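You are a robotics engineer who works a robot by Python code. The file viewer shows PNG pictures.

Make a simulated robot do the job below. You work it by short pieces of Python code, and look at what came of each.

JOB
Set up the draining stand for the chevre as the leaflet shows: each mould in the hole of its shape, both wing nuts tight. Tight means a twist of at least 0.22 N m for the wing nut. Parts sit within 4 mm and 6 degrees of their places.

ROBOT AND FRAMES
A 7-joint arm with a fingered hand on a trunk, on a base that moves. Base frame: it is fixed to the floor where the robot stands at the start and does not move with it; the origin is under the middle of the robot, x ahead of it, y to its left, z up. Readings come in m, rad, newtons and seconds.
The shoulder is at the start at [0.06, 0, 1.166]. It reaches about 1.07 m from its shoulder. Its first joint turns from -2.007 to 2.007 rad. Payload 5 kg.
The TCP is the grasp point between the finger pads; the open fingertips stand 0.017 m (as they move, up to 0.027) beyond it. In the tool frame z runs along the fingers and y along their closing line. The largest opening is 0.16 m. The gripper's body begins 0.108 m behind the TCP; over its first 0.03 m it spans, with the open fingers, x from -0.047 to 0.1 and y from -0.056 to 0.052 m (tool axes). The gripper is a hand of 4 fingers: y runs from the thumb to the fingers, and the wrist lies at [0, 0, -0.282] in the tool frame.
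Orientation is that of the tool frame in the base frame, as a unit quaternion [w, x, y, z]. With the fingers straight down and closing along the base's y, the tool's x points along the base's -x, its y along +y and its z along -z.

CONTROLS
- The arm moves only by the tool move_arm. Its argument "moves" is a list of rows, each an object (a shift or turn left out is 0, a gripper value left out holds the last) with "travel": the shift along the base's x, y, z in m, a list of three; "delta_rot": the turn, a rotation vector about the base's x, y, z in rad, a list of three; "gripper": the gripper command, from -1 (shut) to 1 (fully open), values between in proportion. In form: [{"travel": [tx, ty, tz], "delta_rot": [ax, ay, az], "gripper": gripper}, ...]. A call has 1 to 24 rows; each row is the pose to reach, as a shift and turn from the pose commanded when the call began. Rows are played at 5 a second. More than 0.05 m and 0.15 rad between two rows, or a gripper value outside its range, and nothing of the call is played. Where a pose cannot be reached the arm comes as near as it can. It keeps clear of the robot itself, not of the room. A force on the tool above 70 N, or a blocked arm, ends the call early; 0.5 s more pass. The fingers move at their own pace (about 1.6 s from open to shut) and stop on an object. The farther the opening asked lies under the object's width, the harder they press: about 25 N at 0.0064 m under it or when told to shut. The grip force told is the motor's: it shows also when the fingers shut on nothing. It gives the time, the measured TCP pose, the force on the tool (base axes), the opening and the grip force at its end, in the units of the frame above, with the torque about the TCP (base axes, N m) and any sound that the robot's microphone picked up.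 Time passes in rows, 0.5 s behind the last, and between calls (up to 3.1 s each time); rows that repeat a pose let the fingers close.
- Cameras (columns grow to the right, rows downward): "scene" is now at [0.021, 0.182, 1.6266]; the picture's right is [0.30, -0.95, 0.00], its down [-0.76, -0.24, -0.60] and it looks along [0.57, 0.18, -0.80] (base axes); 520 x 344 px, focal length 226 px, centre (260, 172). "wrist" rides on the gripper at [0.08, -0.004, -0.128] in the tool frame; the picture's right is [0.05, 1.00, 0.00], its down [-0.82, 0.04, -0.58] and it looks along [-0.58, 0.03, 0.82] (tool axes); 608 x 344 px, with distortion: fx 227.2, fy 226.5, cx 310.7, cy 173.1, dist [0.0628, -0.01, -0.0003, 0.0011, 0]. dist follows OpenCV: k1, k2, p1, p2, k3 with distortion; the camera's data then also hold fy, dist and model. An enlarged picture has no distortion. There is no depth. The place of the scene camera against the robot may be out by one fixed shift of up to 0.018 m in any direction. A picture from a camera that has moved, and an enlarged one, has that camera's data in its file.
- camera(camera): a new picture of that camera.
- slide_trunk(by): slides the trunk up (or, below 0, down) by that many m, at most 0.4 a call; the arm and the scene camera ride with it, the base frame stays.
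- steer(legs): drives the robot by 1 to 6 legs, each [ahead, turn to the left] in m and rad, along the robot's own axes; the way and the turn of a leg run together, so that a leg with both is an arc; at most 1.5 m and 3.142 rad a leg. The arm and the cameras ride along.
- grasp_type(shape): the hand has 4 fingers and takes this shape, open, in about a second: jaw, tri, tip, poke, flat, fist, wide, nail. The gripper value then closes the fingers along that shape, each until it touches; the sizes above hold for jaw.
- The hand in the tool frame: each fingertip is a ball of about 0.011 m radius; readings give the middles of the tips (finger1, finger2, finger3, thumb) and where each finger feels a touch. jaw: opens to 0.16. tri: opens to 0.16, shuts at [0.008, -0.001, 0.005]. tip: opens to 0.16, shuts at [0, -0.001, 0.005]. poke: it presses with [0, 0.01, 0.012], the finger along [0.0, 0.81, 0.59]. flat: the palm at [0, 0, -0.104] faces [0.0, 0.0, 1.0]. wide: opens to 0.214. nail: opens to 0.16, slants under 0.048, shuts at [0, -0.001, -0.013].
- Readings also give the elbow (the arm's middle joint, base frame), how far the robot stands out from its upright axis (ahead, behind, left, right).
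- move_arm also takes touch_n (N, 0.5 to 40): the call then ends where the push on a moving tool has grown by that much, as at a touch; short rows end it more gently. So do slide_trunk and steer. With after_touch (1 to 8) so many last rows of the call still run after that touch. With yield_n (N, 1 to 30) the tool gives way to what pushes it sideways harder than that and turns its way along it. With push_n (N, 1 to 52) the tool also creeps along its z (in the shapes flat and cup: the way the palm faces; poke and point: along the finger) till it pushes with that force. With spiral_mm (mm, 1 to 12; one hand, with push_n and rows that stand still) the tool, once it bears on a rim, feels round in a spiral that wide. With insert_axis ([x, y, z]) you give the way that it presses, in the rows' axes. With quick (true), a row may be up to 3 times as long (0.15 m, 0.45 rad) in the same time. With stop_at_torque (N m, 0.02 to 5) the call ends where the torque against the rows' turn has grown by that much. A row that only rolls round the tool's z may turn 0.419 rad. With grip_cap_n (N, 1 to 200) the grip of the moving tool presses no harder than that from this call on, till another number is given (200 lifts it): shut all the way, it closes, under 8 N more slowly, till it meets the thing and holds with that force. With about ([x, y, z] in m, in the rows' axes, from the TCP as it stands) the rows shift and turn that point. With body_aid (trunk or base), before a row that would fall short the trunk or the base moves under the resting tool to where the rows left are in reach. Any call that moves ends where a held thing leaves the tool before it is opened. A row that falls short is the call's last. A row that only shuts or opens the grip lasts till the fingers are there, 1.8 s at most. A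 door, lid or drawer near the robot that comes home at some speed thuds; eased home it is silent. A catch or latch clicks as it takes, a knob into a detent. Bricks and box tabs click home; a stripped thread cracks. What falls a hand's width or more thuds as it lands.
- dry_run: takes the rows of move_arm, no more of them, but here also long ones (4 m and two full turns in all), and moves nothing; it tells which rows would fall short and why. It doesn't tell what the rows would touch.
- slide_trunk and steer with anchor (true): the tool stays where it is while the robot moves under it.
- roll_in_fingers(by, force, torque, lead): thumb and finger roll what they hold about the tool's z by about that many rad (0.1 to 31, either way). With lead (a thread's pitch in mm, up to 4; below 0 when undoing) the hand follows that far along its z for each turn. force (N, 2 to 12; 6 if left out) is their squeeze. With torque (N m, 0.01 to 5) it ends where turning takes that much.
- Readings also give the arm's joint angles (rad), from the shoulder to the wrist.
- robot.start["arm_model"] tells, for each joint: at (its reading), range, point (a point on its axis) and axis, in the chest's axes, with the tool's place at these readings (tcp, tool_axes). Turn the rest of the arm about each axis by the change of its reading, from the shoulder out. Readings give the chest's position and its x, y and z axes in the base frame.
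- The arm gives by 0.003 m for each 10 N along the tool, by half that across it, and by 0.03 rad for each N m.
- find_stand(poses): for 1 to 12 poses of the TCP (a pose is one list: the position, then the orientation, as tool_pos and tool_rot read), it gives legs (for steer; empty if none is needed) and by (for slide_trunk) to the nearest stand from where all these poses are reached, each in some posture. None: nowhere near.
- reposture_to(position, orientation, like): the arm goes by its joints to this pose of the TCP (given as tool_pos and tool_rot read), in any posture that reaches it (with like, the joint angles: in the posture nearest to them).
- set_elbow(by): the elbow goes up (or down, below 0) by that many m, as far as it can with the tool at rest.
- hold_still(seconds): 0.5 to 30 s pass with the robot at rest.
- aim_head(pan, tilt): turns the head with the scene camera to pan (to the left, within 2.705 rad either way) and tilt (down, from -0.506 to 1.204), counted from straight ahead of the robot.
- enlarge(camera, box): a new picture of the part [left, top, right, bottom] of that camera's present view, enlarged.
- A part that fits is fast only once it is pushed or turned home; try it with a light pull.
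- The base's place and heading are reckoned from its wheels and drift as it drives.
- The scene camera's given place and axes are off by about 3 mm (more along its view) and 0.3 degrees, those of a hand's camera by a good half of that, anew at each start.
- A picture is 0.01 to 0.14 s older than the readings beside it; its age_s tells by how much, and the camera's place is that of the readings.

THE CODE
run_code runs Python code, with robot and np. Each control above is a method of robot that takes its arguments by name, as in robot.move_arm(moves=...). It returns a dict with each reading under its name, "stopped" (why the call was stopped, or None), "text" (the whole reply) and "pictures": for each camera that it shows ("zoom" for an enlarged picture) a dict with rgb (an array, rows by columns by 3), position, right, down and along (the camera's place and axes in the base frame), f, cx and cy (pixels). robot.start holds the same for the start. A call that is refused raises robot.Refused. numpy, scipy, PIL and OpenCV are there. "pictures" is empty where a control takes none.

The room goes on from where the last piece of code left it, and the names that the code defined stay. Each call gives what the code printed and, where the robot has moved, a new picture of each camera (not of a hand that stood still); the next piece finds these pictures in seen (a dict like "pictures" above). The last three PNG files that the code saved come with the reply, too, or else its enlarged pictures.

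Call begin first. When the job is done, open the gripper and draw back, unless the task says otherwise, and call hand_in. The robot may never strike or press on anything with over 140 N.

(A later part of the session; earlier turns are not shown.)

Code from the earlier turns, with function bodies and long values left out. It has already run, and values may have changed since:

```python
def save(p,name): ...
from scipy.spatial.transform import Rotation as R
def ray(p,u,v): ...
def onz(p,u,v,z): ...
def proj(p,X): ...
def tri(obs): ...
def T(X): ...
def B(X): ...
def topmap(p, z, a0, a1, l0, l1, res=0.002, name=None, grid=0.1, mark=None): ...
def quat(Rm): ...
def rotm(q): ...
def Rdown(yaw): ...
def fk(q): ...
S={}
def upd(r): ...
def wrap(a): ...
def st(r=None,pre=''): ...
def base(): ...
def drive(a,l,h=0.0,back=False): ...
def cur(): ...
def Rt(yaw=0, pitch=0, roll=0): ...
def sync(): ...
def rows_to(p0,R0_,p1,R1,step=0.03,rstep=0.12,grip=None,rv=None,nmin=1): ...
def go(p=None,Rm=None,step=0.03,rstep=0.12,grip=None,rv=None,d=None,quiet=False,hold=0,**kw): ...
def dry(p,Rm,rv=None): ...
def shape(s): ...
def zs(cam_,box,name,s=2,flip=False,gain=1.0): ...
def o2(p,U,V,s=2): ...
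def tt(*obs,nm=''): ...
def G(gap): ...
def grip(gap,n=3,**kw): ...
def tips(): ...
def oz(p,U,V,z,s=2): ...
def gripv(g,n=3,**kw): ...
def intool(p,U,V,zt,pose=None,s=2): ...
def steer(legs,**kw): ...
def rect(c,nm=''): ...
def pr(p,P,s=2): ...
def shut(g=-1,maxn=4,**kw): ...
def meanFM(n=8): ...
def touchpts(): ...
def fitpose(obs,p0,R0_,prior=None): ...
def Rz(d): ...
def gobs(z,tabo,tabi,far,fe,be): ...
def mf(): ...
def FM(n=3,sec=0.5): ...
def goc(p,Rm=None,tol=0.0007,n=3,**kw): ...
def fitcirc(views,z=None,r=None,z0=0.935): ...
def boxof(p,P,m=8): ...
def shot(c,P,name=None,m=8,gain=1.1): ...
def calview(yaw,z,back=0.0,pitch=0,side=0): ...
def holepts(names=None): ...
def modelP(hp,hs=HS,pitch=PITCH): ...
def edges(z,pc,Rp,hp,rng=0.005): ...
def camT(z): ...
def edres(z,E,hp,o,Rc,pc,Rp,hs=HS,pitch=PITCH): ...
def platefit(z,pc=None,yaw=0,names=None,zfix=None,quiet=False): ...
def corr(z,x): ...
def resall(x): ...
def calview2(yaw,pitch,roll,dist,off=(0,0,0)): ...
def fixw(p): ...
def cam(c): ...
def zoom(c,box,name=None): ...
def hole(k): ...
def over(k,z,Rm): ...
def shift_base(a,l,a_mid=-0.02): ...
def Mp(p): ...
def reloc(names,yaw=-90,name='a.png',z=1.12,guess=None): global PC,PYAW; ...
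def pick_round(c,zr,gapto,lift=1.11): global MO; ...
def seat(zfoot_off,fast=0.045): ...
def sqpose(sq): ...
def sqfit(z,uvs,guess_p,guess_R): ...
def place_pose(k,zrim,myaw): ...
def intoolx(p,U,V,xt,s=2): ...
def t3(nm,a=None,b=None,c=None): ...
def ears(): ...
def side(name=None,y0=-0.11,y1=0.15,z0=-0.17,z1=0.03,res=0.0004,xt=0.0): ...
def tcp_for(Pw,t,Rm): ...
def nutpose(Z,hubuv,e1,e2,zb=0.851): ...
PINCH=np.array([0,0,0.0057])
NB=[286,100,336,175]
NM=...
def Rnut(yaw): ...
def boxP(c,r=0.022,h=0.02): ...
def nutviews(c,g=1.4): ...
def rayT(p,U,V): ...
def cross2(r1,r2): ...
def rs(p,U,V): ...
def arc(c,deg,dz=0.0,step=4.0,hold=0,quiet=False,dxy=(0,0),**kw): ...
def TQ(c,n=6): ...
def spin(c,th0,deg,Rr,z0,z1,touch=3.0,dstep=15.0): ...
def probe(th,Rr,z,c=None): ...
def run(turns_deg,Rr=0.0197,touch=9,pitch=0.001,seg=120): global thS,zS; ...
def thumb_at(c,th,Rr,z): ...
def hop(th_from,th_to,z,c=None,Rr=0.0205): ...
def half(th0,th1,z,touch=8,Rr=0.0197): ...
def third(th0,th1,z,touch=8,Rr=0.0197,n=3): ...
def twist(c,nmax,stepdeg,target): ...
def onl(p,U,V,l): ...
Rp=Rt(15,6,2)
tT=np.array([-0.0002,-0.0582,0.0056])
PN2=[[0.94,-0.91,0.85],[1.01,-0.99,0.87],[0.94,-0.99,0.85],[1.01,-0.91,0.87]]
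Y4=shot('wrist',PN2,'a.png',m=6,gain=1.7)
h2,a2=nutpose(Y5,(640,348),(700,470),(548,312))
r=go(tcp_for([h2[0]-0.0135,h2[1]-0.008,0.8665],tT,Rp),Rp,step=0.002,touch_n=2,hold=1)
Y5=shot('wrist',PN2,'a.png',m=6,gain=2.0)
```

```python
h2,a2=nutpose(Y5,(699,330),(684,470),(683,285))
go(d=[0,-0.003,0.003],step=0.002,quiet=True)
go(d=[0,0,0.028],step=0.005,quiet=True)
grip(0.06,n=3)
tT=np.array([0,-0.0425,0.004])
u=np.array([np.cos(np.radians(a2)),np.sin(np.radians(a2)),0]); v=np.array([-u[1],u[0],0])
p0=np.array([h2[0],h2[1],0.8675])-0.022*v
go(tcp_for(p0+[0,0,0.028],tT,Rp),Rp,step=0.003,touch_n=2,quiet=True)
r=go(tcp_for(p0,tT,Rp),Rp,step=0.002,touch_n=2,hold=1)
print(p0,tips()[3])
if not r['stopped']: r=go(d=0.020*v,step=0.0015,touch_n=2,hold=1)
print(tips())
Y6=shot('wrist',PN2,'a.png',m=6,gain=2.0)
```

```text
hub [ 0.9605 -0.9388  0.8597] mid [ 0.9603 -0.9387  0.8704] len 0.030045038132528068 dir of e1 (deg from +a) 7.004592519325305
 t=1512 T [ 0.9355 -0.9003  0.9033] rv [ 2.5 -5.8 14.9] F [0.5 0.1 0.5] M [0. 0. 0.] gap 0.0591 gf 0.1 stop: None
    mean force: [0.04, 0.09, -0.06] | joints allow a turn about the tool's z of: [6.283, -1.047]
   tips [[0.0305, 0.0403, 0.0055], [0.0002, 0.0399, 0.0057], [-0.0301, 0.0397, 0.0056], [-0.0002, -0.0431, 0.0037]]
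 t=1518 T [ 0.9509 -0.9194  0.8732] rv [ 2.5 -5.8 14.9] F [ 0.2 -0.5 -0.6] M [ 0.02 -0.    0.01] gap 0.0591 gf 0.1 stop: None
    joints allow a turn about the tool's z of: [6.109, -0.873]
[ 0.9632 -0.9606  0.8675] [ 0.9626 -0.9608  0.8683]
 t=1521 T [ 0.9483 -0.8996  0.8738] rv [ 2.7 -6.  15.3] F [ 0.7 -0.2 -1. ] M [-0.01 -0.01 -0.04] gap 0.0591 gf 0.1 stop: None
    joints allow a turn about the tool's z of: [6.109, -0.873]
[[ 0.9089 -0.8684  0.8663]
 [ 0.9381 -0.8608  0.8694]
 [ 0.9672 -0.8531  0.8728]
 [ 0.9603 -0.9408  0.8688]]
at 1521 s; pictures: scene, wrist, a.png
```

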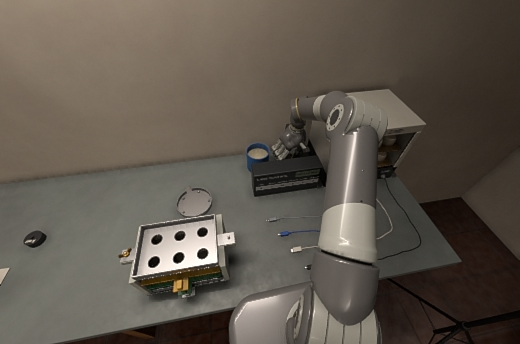

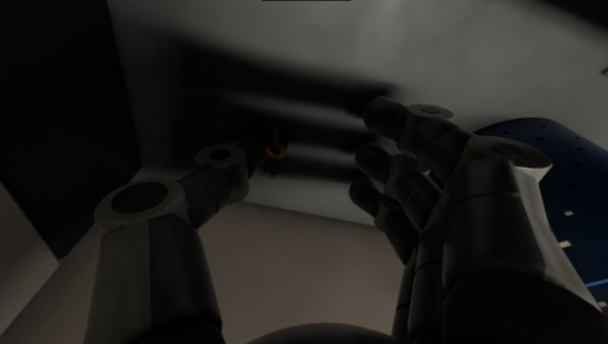

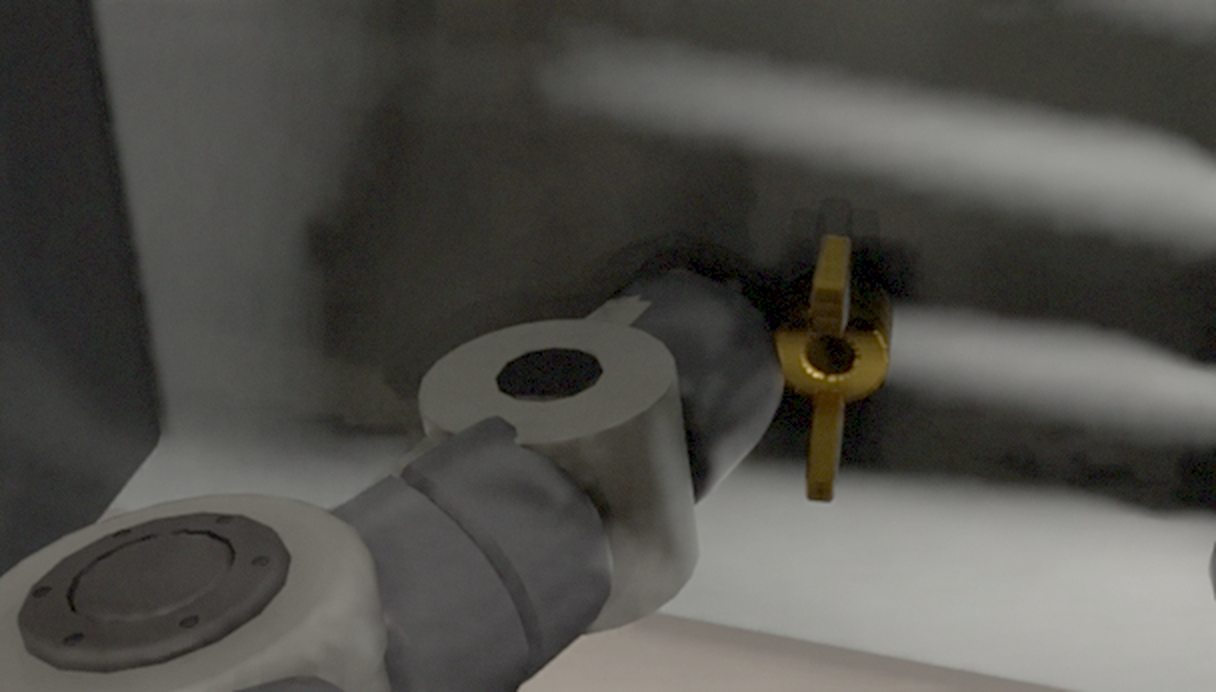

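```python
h2,a2=nutpose(Y6,(830,355),(820,490),(828,310))
go(d=[0,-0.003,0.002],step=0.002,quiet=True)
go(d=[0,0,0.03],step=0.005,quiet=True)
u=np.array([np.cos(np.radians(a2)),np.sin(np.radians(a2)),0]); v=np.array([-u[1],u[0],0])
Rg=Rt(a2,0,0); pin=np.array([h2[0],h2[1],0.8663])-0.0133*u
go(pin-Rg@PINCH+[0,0,0.032],Rg,step=0.003,rstep=0.03,touch_n=2.5,quiet=True)
grip(0.02,n=3)
r=go(pin-Rg@PINCH+[0,0,0.001],Rg,step=0.002,touch_n=2,hold=2)
print(pin-Rg@PINCH,tips())
PN2=[[0.93,-0.895,0.85],[0.985,-0.955,0.87],[0.93,-0.955,0.85],[0.985,-0.895,0.87]]
Y7=shot('wrist',PN2,'a.png',m=6,gain=2.2)
```

```text
hub [ 0.9588 -0.9213  0.8597] mid [ 0.9589 -0.9211  0.8704] len 0.029316865634011306 dir of e1 (deg from +a) 10.121030934269072
 t=1528 T [ 0.9455 -0.9222  0.9037] rv [-0.1 -0.1 10.2] F [ 0.4 -0.6  0.3] M [ 0.04 -0.    0.  ] gap 0.0182 gf 0.2 stop: None
    mean force: [0.3, -0.21, -0.05] | joints allow a turn about the tool's z of: [6.109, -0.873]
   tips [[0.03, 0.0205, 0.0072], [0.0002, 0.0206, 0.007], [-0.0299, 0.0197, 0.0071], [0.0004, -0.0223, 0.0041]]
 t=1532 T [ 0.9452 -0.9216  0.8734] rv [-0.1 -0.1 10.2] F [-0.8  0.3  0.5] M [-0.01  0.01  0.  ] gap 0.0185 gf 0.0 stop: None
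    mean force: [0.14, 0.27, -0.15] | joints allow a turn about the tool's z of: [5.934, -0.873]
[ 0.9457 -0.9236  0.872 ] [[ 0.9121 -0.9068  0.8661]
 [ 0.9413 -0.9008  0.8658]
 [ 0.9712 -0.8969  0.8663]
 [ 0.9488 -0.9436  0.8694]]
at 1532 s; pictures: scene, wrist, a.png
```

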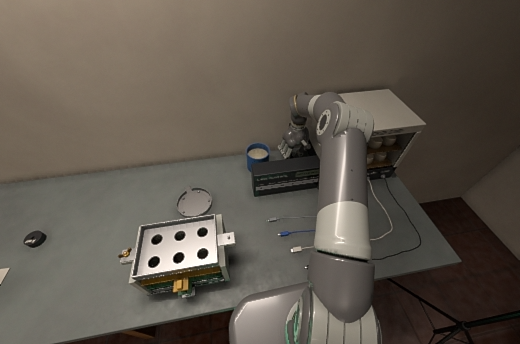

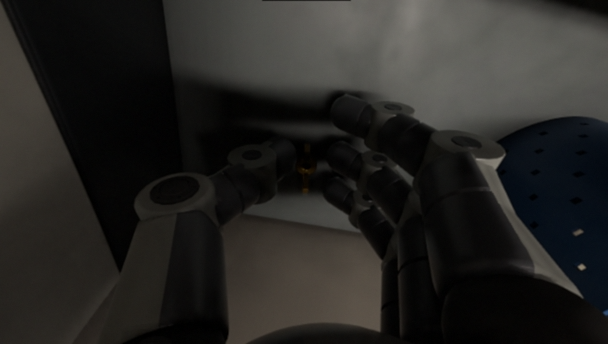

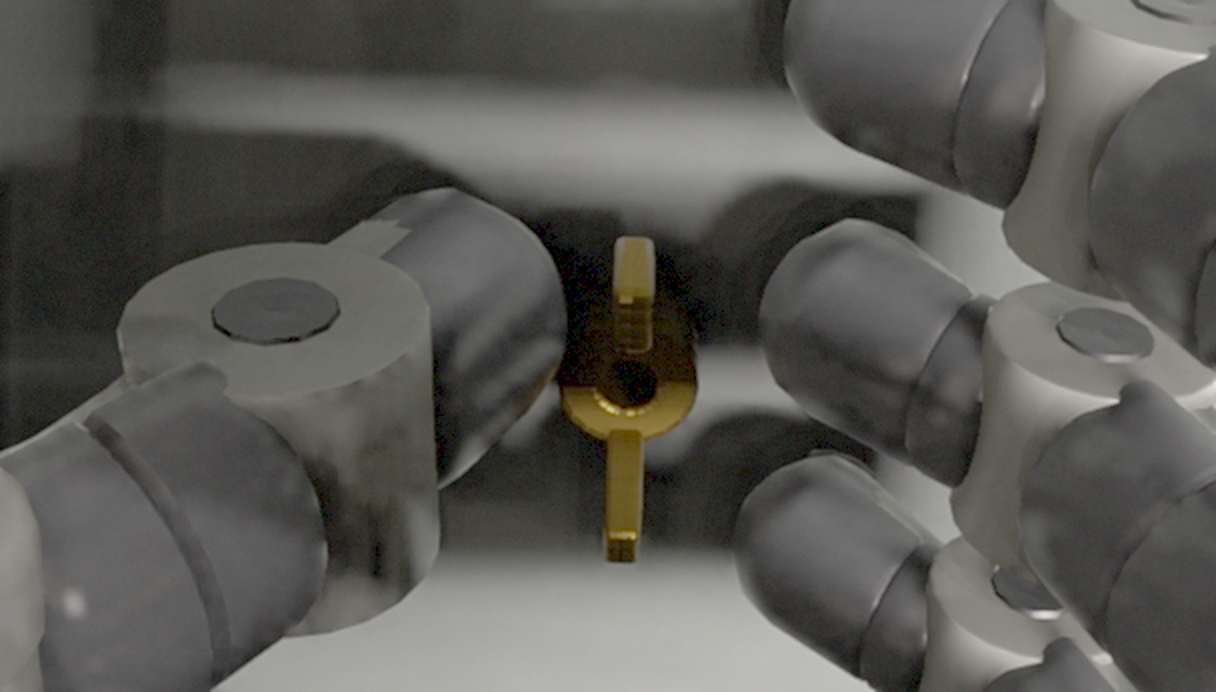

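```python
h2,a2=nutpose(Y7,(630,385),(622,548),(633,325))
pin=np.array([h2[0],h2[1],0.8660])-0.0133*u
goc(pin-Rg@PINCH,tol=0.0008,n=2,step=0.001); print(pin-Rg@PINCH)
grip(0.010,n=2)
shut(-1,grip_cap_n=8)
print(touchpts())
go(d=[0,0,0.006],step=0.001,hold=1)
Y8=shot('wrist',PN2,'a.png',m=6,gain=2.2)
```

```text
hub [ 0.9587 -0.922   0.8597] mid [ 0.959  -0.9221  0.8704] len 0.028902005889797227 dir of e1 (deg from +a) 10.079324954543242
 t=1534 T [ 0.9453 -0.9244  0.8729] rv [-0.1 -0.1 10.2] F [0.2 0.2 1. ] M [-0.01 -0.03  0.01] gap 0.0185 gf 0.1 stop: None
    joints allow a turn about the tool's z of: [5.934, -0.873]
[ 0.9457 -0.9243  0.8717]
 t=1535 T [ 0.9454 -0.9244  0.8727] rv [-0.1 -0.1 10.2] F [-0.2 -0.3  0.1] M [ 0.    0.   -0.01] gap 0.01 gf 0.0 stop: None
    mean force: [-0.19, -0.08, 0.19] | joints allow a turn about the tool's z of: [5.934, -0.873]
   tips [[0.0297, 0.0148, 0.0063], [0.0001, 0.0154, 0.0054], [-0.0306, 0.015, 0.0066], [-0.0003, -0.0174, 0.0039]]
 t=1536 T [ 0.9454 -0.9245  0.8726] rv [-0.1 -0.1 10.2] F [0.2 0.2 0.4] M [-0.   -0.02  0.01] gap 0.0 gf 8.5 stop: None
    mean force: [-0.06, 0.06, 0.34] | touch: [-, [0.0007, 0.0034, 0.0056], [-0.0296, -0.0023, 0.0041], [-0.0018, -0.002, 0.0049]] | joints allow a turn about the tool's z of: [5.934, -0.873]
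   tips [[0.0304, 0.0055, 0.0044], [-0.0002, 0.0108, 0.0071], [-0.0302, 0.0081, 0.005], [0.0003, -0.012, 0.0033]]
[None, array([ 0.9441, -0.9213,  0.867 ]), array([ 0.9749, -0.9215,  0.8685]), array([ 0.9475, -0.9261,  0.8677])]
 t=1538 T [ 0.9455 -0.9229  0.8784] rv [-0.1 -0.1 10.2] F [0.4 1.  0. ] M [-0.02 -0.02  0.03] gap 0.0 gf 7.8 stop: None
    touch: [-, [0.0015, 0.0026, 0.0061], [-0.0289, -0.0023, 0.0043], [-0.0021, -0.002, 0.0045]] | joints allow a turn about the tool's z of: [5.934, -0.873]
at 1538 s; pictures: scene, wrist, a.png
```

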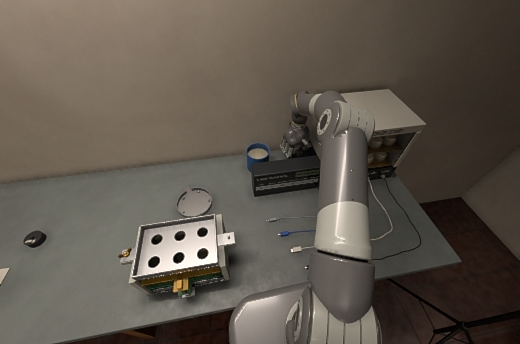

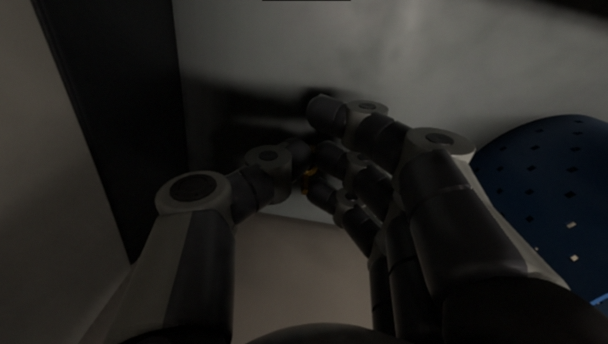

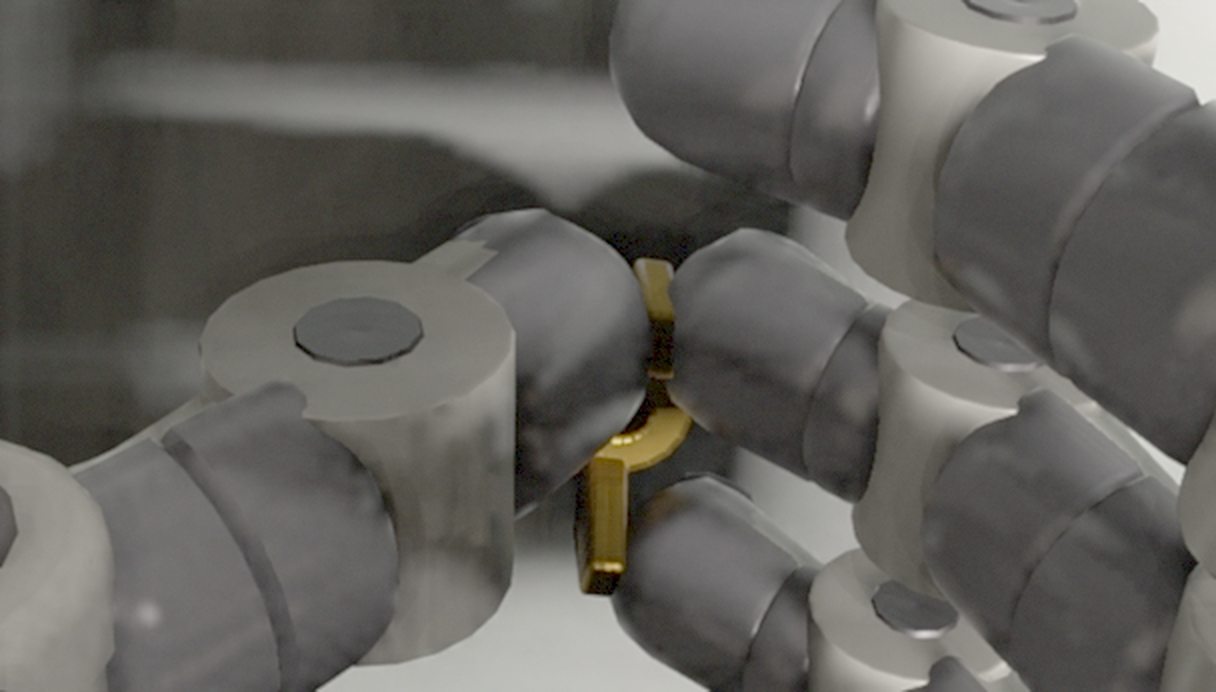

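```python
sync()
r=go(d=[-0.003,0.008,0.05],step=0.004,touch_n=3,quiet=True)
if not r['stopped']: r=go([0.935,-0.90,1.06],step=0.008,touch_n=3)
if not r['stopped']: r=go([0.88,-0.85,1.16],step=0.015)
if not r['stopped']: r=go([0.66,-0.72,1.20],step=0.02)
print(touchpts())
```

```text
t=1547 T [ 0.9351 -0.9001  1.0604] rv [-0.1 -0.1 10.2] F [ 0.8 -0.3 -0.4] M [-0.    0.01 -0.03] gap 0.0 gf 7.9 stop: None
    touch: [-, [0.0008, 0.0028, 0.0062], [-0.0292, -0.0017, 0.0054], [-0.0019, -0.0022, 0.0051]] | joints allow a turn about the tool's z of: [6.283, -0.873]
 t=1549 T [ 0.8803 -0.8495  1.1601] rv [-0.2 -0.3 10.2] F [-0.7  0.3 -0.6] M [-0.02 -0.03 -0.03] gap 0.0 gf 8.7 stop: None
    touch: [-, [0.001, 0.0015, 0.0059], [-0.0294, -0.0025, 0.005], [-0.0016, -0.0018, 0.0049]] | joints allow a turn about the tool's z of: [6.283, -0.873]
 t=1552 T [ 0.6594 -0.7215  1.1982] rv [-0.2 -0.3 10.2] F [-0.5 -0.3  0.4] M [ 0.03 -0.03  0.02] gap 0.0 gf 7.7 stop: None
    touch: [-, [0.001, 0.0035, 0.0056], [-0.0286, -0.0019, 0.0047], [-0.001, -0.0018, 0.0051]] | joints allow a turn about the tool's z of: [5.061, -0.873]
[None, array([ 0.6578, -0.7183,  1.1926]), array([ 0.6879, -0.7183,  1.1936]), array([ 0.6607, -0.7231,  1.1931])]
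at 1552 s; pictures: scene, wrist
```

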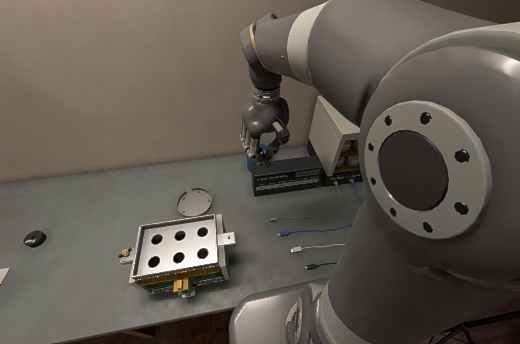

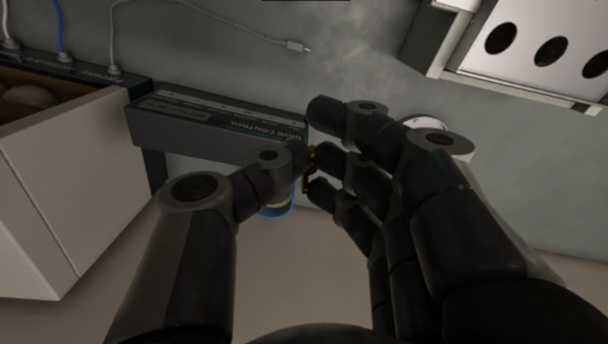

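```python
steer([[0.0,-1.095],[-0.276,0.0],[0.0,1.08]])
upd(robot.aim_head(pan=0.0,tilt=0.98))
r=upd(robot.slide_trunk(by=-0.05)); sync()
print(touchpts())
Rg=Rt(10.2,0,0)
go([0.57,-0.12,1.12],Rg,step=0.02,hold=1)
print(touchpts())
```

```text
t=1559 T [ 0.53   -0.48    1.2002] rv [-0.  -0.1  9.3] F [0.4 0.6 0.2] M [-0.01  0.01 -0.05] gap 0.0 gf 7.7 stop: None
    touch: [-, [0.0011, 0.0021, 0.0056], [-0.0295, -0.0024, 0.0051], [-0.0026, -0.0026, 0.0048]]
base (array([ 0.0602, -0.5102]), 0.004999999999999893)
[None, array([ 0.5311, -0.4765,  1.1449]), array([ 0.5605, -0.4766,  1.1465]), array([ 0.5345, -0.4812,  1.1458])]
 t=1566 T [ 0.5691 -0.1211  1.1191] rv [ 0.1  0.2 10.1] F [-0.3 -0.2 -0.2] M [ 0.05 -0.04 -0.02] gap 0.0 gf 7.8 stop: None
    touch: [-, [0.0005, 0.003, 0.0068], [-0.0286, -0.002, 0.0047], [-0.0021, -0.0015, 0.0048]] | joints allow a turn about the tool's z of: [4.538, -1.745]
[None, array([ 0.568 , -0.1183,  1.1123]), array([ 0.5976, -0.1181,  1.1143]), array([ 0.5714, -0.1222,  1.1143])]
at 1566 s; pictures: scene, wrist
```

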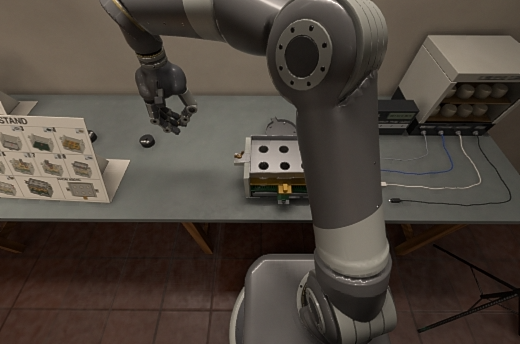

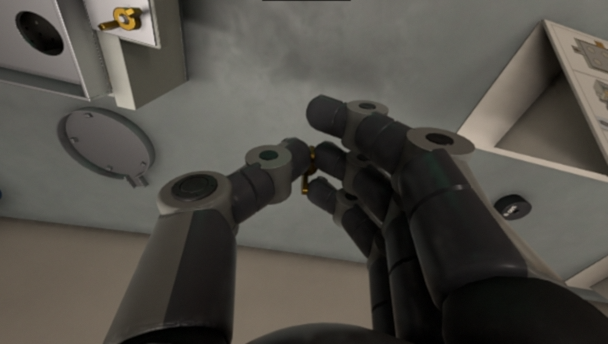

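```python
go([0.57,-0.12,0.89],step=0.015,quiet=True)
r=go([0.57,-0.12,0.870],step=0.001,touch_n=1.5,hold=2)
print(FM(),cur()[0])
if cur()[0][2]<0.8735:
    grip(0.02,n=4)
    go(d=[0,0,0.05],step=0.005,touch_n=2,quiet=True)
    shape('tip'); grip(0.02,n=3)
    go([0.595,-0.115,0.905],Rt(10,0,0),step=0.005,hold=2)
PN=[[0.56,-0.09,0.85],[0.61,-0.15,0.87],[0.56,-0.15,0.85],[0.61,-0.09,0.87]]
Z9=shot('wrist',PN,'a.png',m=6,gain=1.4)
```

```text
t=1574 T [ 0.5679 -0.1193  0.8725] rv [ 0.1  0.1 10.1] F [-0.6  0.5  0.8] M [-0.   -0.04 -0.04] gap 0.0 gf 7.6 stop: stopped in row 20: the force on the tool changed by as much as was asked; the commanded pose now lies on the row's line, as far along as the tool got
    touch: [-, [0.0016, 0.0029, 0.0053], [-0.029, -0.0016, 0.0052], [-0.0022, -0.0023, 0.0047]] | joints allow a turn about the tool's z of: [5.585, -2.269] | stopped in row 20: the force on the tool changed by as much as was asked; the commanded pose now lies on the row's line, as far along as the tool got
(array([-0.0344, -0.2319,  0.8033]), array([ 0.0292, -0.0061, -0.01  ])) [ 0.5679 -0.1193  0.8725]
 t=1578 T [ 0.5679 -0.1192  0.8722] rv [ 0.2  0.2 10.1] F [-0.5  0.7  0.9] M [ 0.03 -0.01  0.  ] gap 0.0194 gf 0.0 stop: None
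    mean force: [0.05, 0.07, 0.33] | joints allow a turn about the tool's z of: [5.585, -2.269]
   tips [[0.031, 0.0199, 0.0056], [0.0002, 0.0202, 0.0072], [-0.03, 0.0198, 0.0062], [0.0003, -0.0226, 0.0037]]
 t=1581 T [ 0.5678 -0.1197  0.9217] rv [-0.3  0.2 10. ] F [ 1.1  0.3 -0.5] M [-0.04  0.    0.01] gap 0.1587 gf 0.1 stop: None
[[0.0296, 0.1147, -0.0087], [-0.0002, 0.0887, 0.0071], [-0.0303, 0.1152, -0.0073], [0.0004, -0.0872, 0.0065]]
 t=1584 T [ 0.5679 -0.1198  0.9217] rv [-0.3  0.2 10. ] F [-0.4  0.  -0.2] M [-0.01 -0.   -0.01] gap 0.0198 gf 0.1 stop: None
    mean force: [0.0, 0.03, 0.07] | joints allow a turn about the tool's z of: [5.934, -2.094]
   tips [[0.0299, 0.1244, -0.0147], [0.0, 0.0201, 0.0062], [-0.0296, 0.1244, -0.0138], [0.0002, -0.0237, 0.0039]]
 t=1587 T [ 0.596  -0.1172  0.9037] rv [-0.3  0.2 10. ] F [-0.1 -0.2  0.6] M [-0.01 -0.    0.01] gap 0.0198 gf 0.1 stop: None
    mean force: [0.17, 0.57, 0.26] | joints allow a turn about the tool's z of: [5.76, -2.094]
at 1587 s; pictures: scene, wrist, a.png
```

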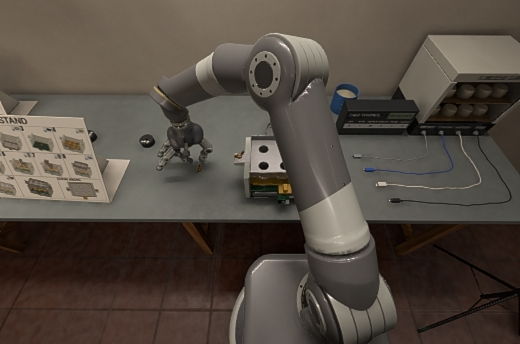

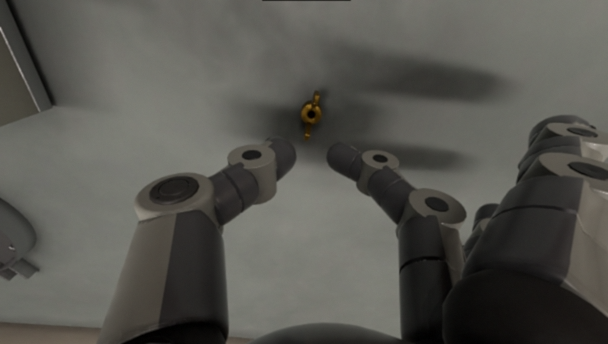

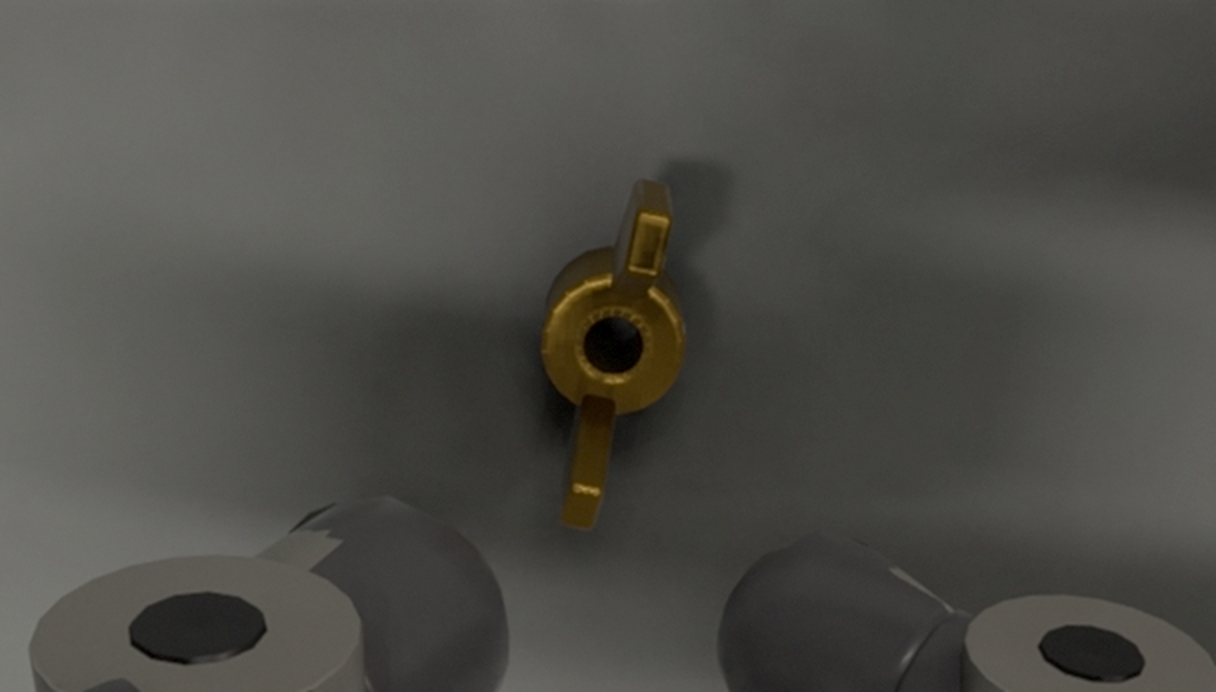

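```python
h=oz(Z9,613,345,0.8597); p1=oz(Z9,643,271,0.8716); p2=oz(Z9,587,491,0.8716); ang=np.degrees(np.arctan2(*(p2-p1)[[1,0]])); print(h,p1,p2,ang)
Rg=Rt(ang,0,4.5); u=np.array([np.cos(np.radians(ang)),np.sin(np.radians(ang)),0])
PIN2=np.array([0,0,0.0048])
pin=np.array([h[0],h[1],0.8672])+0.0133*u
r=go(pin-Rg@PIN2,Rg,step=0.002,rstep=0.02,touch_n=2,hold=2)
goc(pin-Rg@PIN2,tol=0.0008,n=2,step=0.001)
print(pin-Rg@PIN2,tips())
Z10=shot('wrist',PN,'a.png',m=6,gain=1.4)
```

```text
[ 0.5828 -0.1197  0.8597] [ 0.5704 -0.1195  0.8716] [ 0.5951 -0.1197  0.8716] -0.4797745469656568
 t=1591 T [ 0.5962 -0.1213  0.8715] rv [ 4.3  0.1 -0.2] F [ 0.5 -0.   0.3] M [0.03 0.02 0.  ] gap 0.0198 gf 0.1 stop: None
    mean force: [-0.03, 0.27, -0.11] | joints allow a turn about the tool's z of: [5.411, -2.269]
 t=1593 T [ 0.5968 -0.1205  0.8735] rv [ 4.6 -0.1 -0.3] F [0.1 0.7 0. ] M [ 0.02 -0.02 -0.05] gap 0.0198 gf 0.1 stop: None
    joints allow a turn about the tool's z of: [5.411, -2.269]
[ 0.5961 -0.1202  0.872 ] [[ 0.5676  0.0025  0.898 ]
 [ 0.5968 -0.0985  0.8687]
 [ 0.6278  0.0009  0.898 ]
 [ 0.5959 -0.1417  0.8676]]
at 1593 s; pictures: scene, wrist, a.png
```

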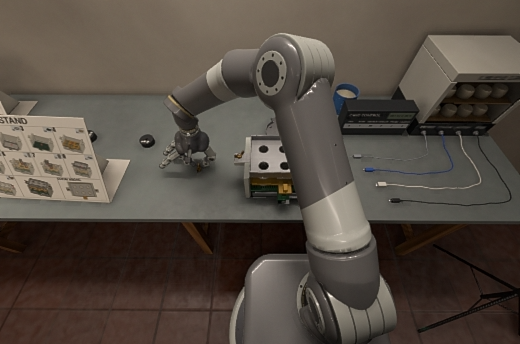

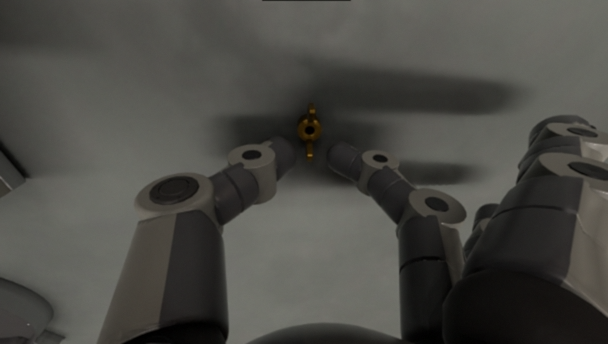

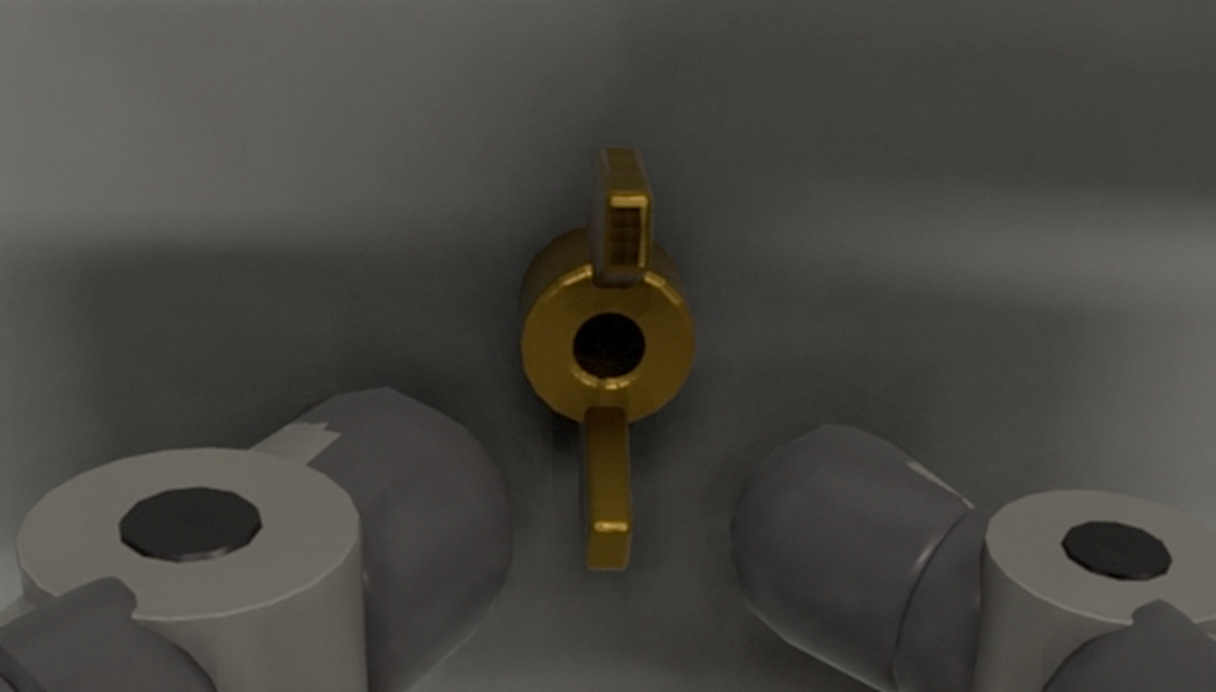

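```python
h=oz(Z10,608,345,0.8597); print(h)
pin=np.array([h[0],h[1],0.8668])+0.0130*u
e=pin-Rg@PIN2-cur()[0]; print(e)
go(d=e,step=0.001,hold=2)
grip(0.010,n=2)
shut(-1,grip_cap_n=8)
shut(-1,grip_cap_n=18)
print(touchpts())
Z11=zs('wrist',NB,'a.png',gain=1.4); Z11['pose']=cur()
go(d=[0,0,0.02],step=0.003,hold=1)
Z12=zs('wrist',NB,'b.png',gain=1.4); Z12['pose']=cur()
```

```text
[ 0.5832 -0.1208  0.8597]
[-0.0007 -0.0008 -0.0019]
 t=1594 T [ 0.5963 -0.121   0.8706] rv [ 4.2 -0.  -0.4] F [-0.7 -0.3  0.9] M [ 0.01  0.01 -0.01] gap 0.0198 gf 0.1 stop: None
    mean force: [0.32, 0.04, 0.32] | touch: [-, -, -, [0.0003, -0.0251, 0.0189]] | joints allow a turn about the tool's z of: [5.411, -2.269]
 t=1595 T [ 0.5963 -0.121   0.8706] rv [ 4.4  0.1 -0.2] F [-0.1  0.5 -0.1] M [0.01 0.   0.  ] gap 0.0101 gf 0.0 stop: None
    mean force: [0.0, 0.08, -0.08] | joints allow a turn about the tool's z of: [5.411, -2.269]
   tips [[0.0299, 0.1244, -0.0147], [-0.0002, 0.0146, 0.0061], [-0.0303, 0.1231, -0.0147], [-0.0007, -0.0172, 0.0035]]
 t=1597 T [ 0.5963 -0.121   0.8704] rv [ 4.3 -0.2 -0.3] F [ 0.1 -1.3 -0.3] M [-0.02 -0.03 -0.01] gap 0.0 gf 8.0 stop: None
    mean force: [0.18, -0.05, 0.12] | touch: [-, [-0.0006, 0.0004, 0.0046], -, [-0.0003, -0.003, 0.0052]] | joints allow a turn about the tool's z of: [5.411, -2.269]
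   tips [[0.0296, 0.1072, -0.0015], [0.0, 0.0086, 0.0062], [-0.03, 0.1075, -0.0013], [0.0009, -0.0124, 0.0039]]
 t=1598 T [ 0.5963 -0.121   0.8705] rv [ 4.4  0.1 -0.2] F [ 0.4  0.2 -0.2] M [-0.01 -0.01 -0.01] gap 0.0006 gf 17.8 stop: None
    mean force: [-0.1, 0.37, -0.17] | touch: [-, [0.0005, 0.0023, 0.0048], -, [-0.0007, -0.0019, 0.0028]] | joints allow a turn about the tool's z of: [5.411, -2.269]
   tips [[0.0295, 0.0952, 0.0042], [0.0, 0.0086, 0.0062], [-0.0298, 0.095, 0.0049], [-0.0004, -0.0123, 0.0032]]
[None, array([ 0.5958, -0.1183,  0.8659]), None, array([ 0.597 , -0.1227,  0.8676])]
 t=1600 T [ 0.5972 -0.1207  0.8906] rv [ 4.4  0.1 -0.2] F [-0.2  0.2  0.4] M [-0.03  0.01 -0.01] gap 0.0006 gf 17.9 stop: None
    touch: [-, [-0.0003, 0.0019, 0.0057], -, [-0.0002, -0.0014, 0.0033]] | joints allow a turn about the tool's z of: [5.585, -2.269]
at 1600 s; pictures: scene, wrist, a.png, b.png
```

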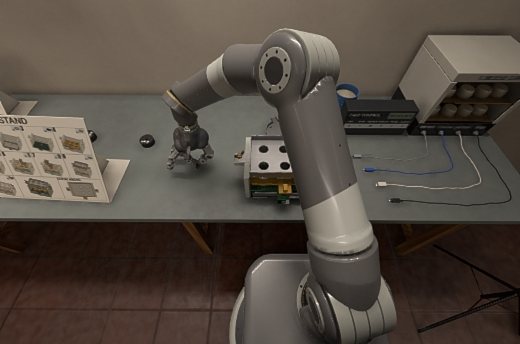

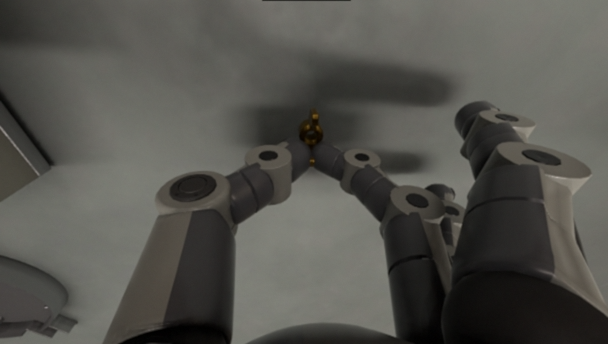

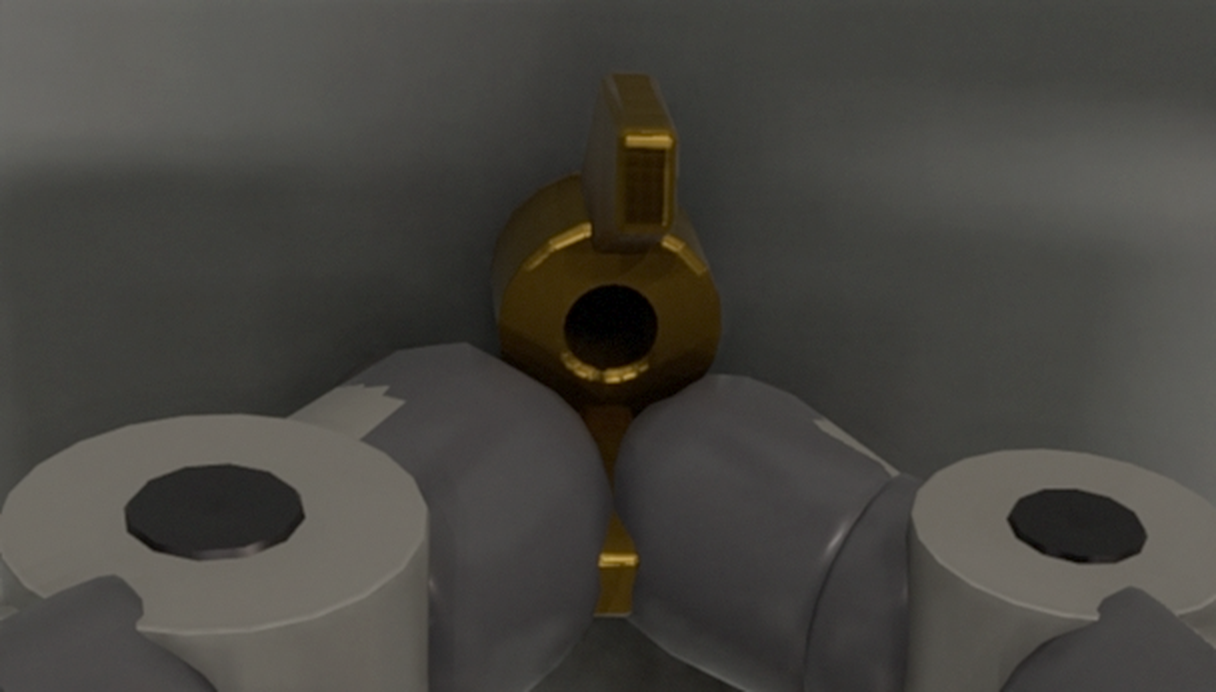

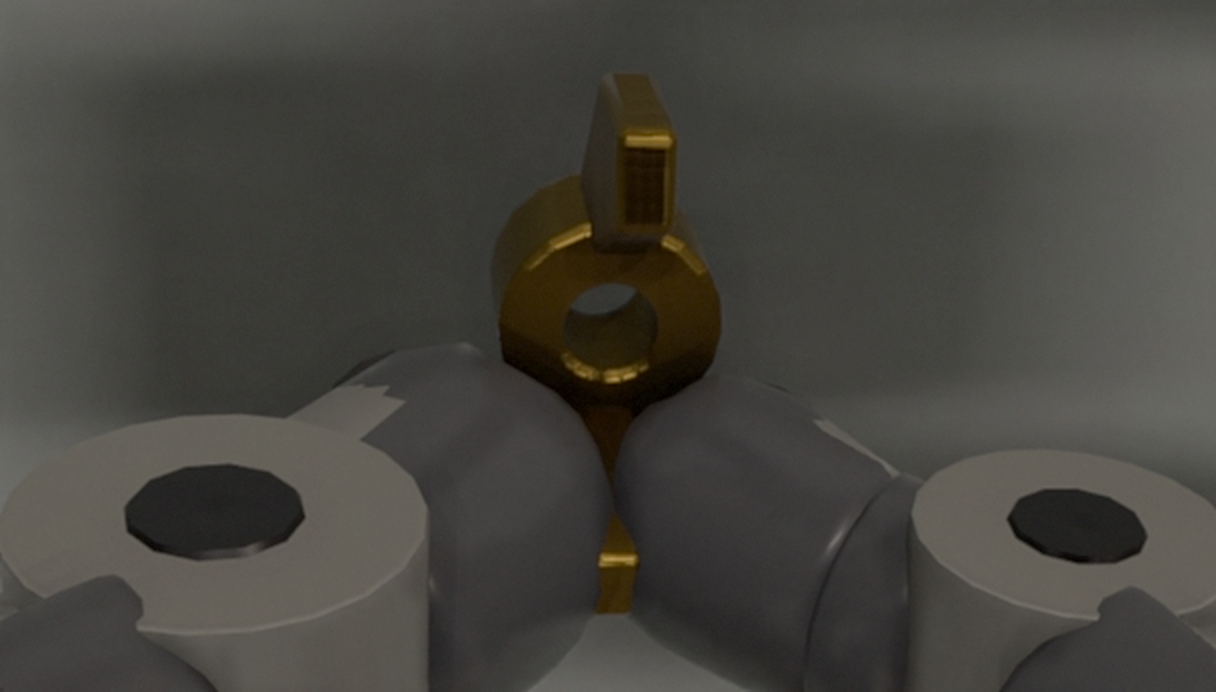

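```python
ob=[(Z10,*u_,NM[k]) for k,u_ in dict(nl=(619,150),nt=(628,201),npk=(625,266),h=(608,345),fp=(611,526),ft=(608,568)).items()]
p10,R10=fitpose(ob,np.array([0.5832,-0.1208,0.851]),Rz(179.5))
pc,Rc=Z12['pose']
ob=[(Z12,*u_,NM[k]) for k,u_ in dict(nl=(629,75),nt=(649,141),npk=(645,227),h=(611,329),fp=(618,559),ft=(613,612)).items()]
p12,R12=fitpose(ob,pc+Rc@[0.0125,0,0.0195],Rz(179.5))
d10=R.from_matrix(R10@Rz(179.5).T).as_rotvec(); d12=R.from_matrix(R12@Rz(179.5).T).as_rotvec()
dd=d12-d10; dd[2]=0; print(np.degrees(dd))
nax=Rc.T@R.from_rotvec(dd).as_matrix()@np.array([0,0,1.0])
hT=intool(Z12,611,329,0.0108,pose=Z12['pose']); nB=hT-0.0087*nax; print(nax,hT,nB)
RS=np.array([0.534,-0.586,1.0065])
go([0.60,-0.13,1.11],step=0.02,quiet=True)
Rm=Rnut(-30); go(RS+[0.02,-0.01,0.08]-Rm@nB,Rm,step=0.02,quiet=True)
go(RS+[0.035,-0.02,0.05]-Rm@nB,Rm,step=0.015,hold=2)
ZA=shot('wrist',boxP(RS,0.03),'a.png',m=2,gain=1.3)
Rm=Rnut(-97); go(RS+[-0.003,-0.03,0.05]-Rm@nB,Rm,step=0.015,hold=2)
ZB=shot('wrist',boxP(RS,0.03),'b.png',m=2,gain=1.3)
ZS=shot('scene',boxP(RS+[0,-0.01,0.04],0.035,0.05),'c.png',m=2,gain=1.3)
print(S['joint angles'])
```

```text
fit [ 0.5795 -0.1214  0.8569] rv [0.   3.21 0.68] rms mm 0.31
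fit [ 0.5797 -0.1211  0.8759] rv [-2.27  1.99 -0.01] rms mm 0.34
[-2.2741 -1.2229  0.    ]
[ 0.0226  0.1159 -0.993 ] [ 0.0142 -0.0004  0.0108] [ 0.014  -0.0014  0.0194]
 t=1608 T [ 0.5819 -0.6157  1.0754] rv [  6.5  -0.3 -29.7] F [0.1 0.6 0.4] M [-0.02 -0.05  0.01] gap 0.0007 gf 17.7 stop: None
    mean force: [0.43, -0.08, -0.33] | touch: [-, [0.0005, 0.0009, 0.0053], -, [0.0, -0.0024, 0.0036]] | joints allow a turn about the tool's z of: [4.712, -1.396]
 t=1611 T [ 0.5291 -0.6325  1.0752] rv [  5.9  -4.3 -96.7] F [-0.2 -0.5 -1.8] M [-0.01 -0.    0.01] gap 0.0007 gf 17.9 stop: None
    mean force: [-0.16, -0.11, -0.09] | touch: [-, [0.0001, 0.002, 0.0049], -, [0.0008, -0.0021, 0.0038]] | joints allow a turn about the tool's z of: [3.491, -2.443]
[0.538, 0.0, 0.218, 2.103, -0.241, 1.096, -0.522]
at 1611 s; pictures: scene, wrist, a.png, b.png, c.png
```

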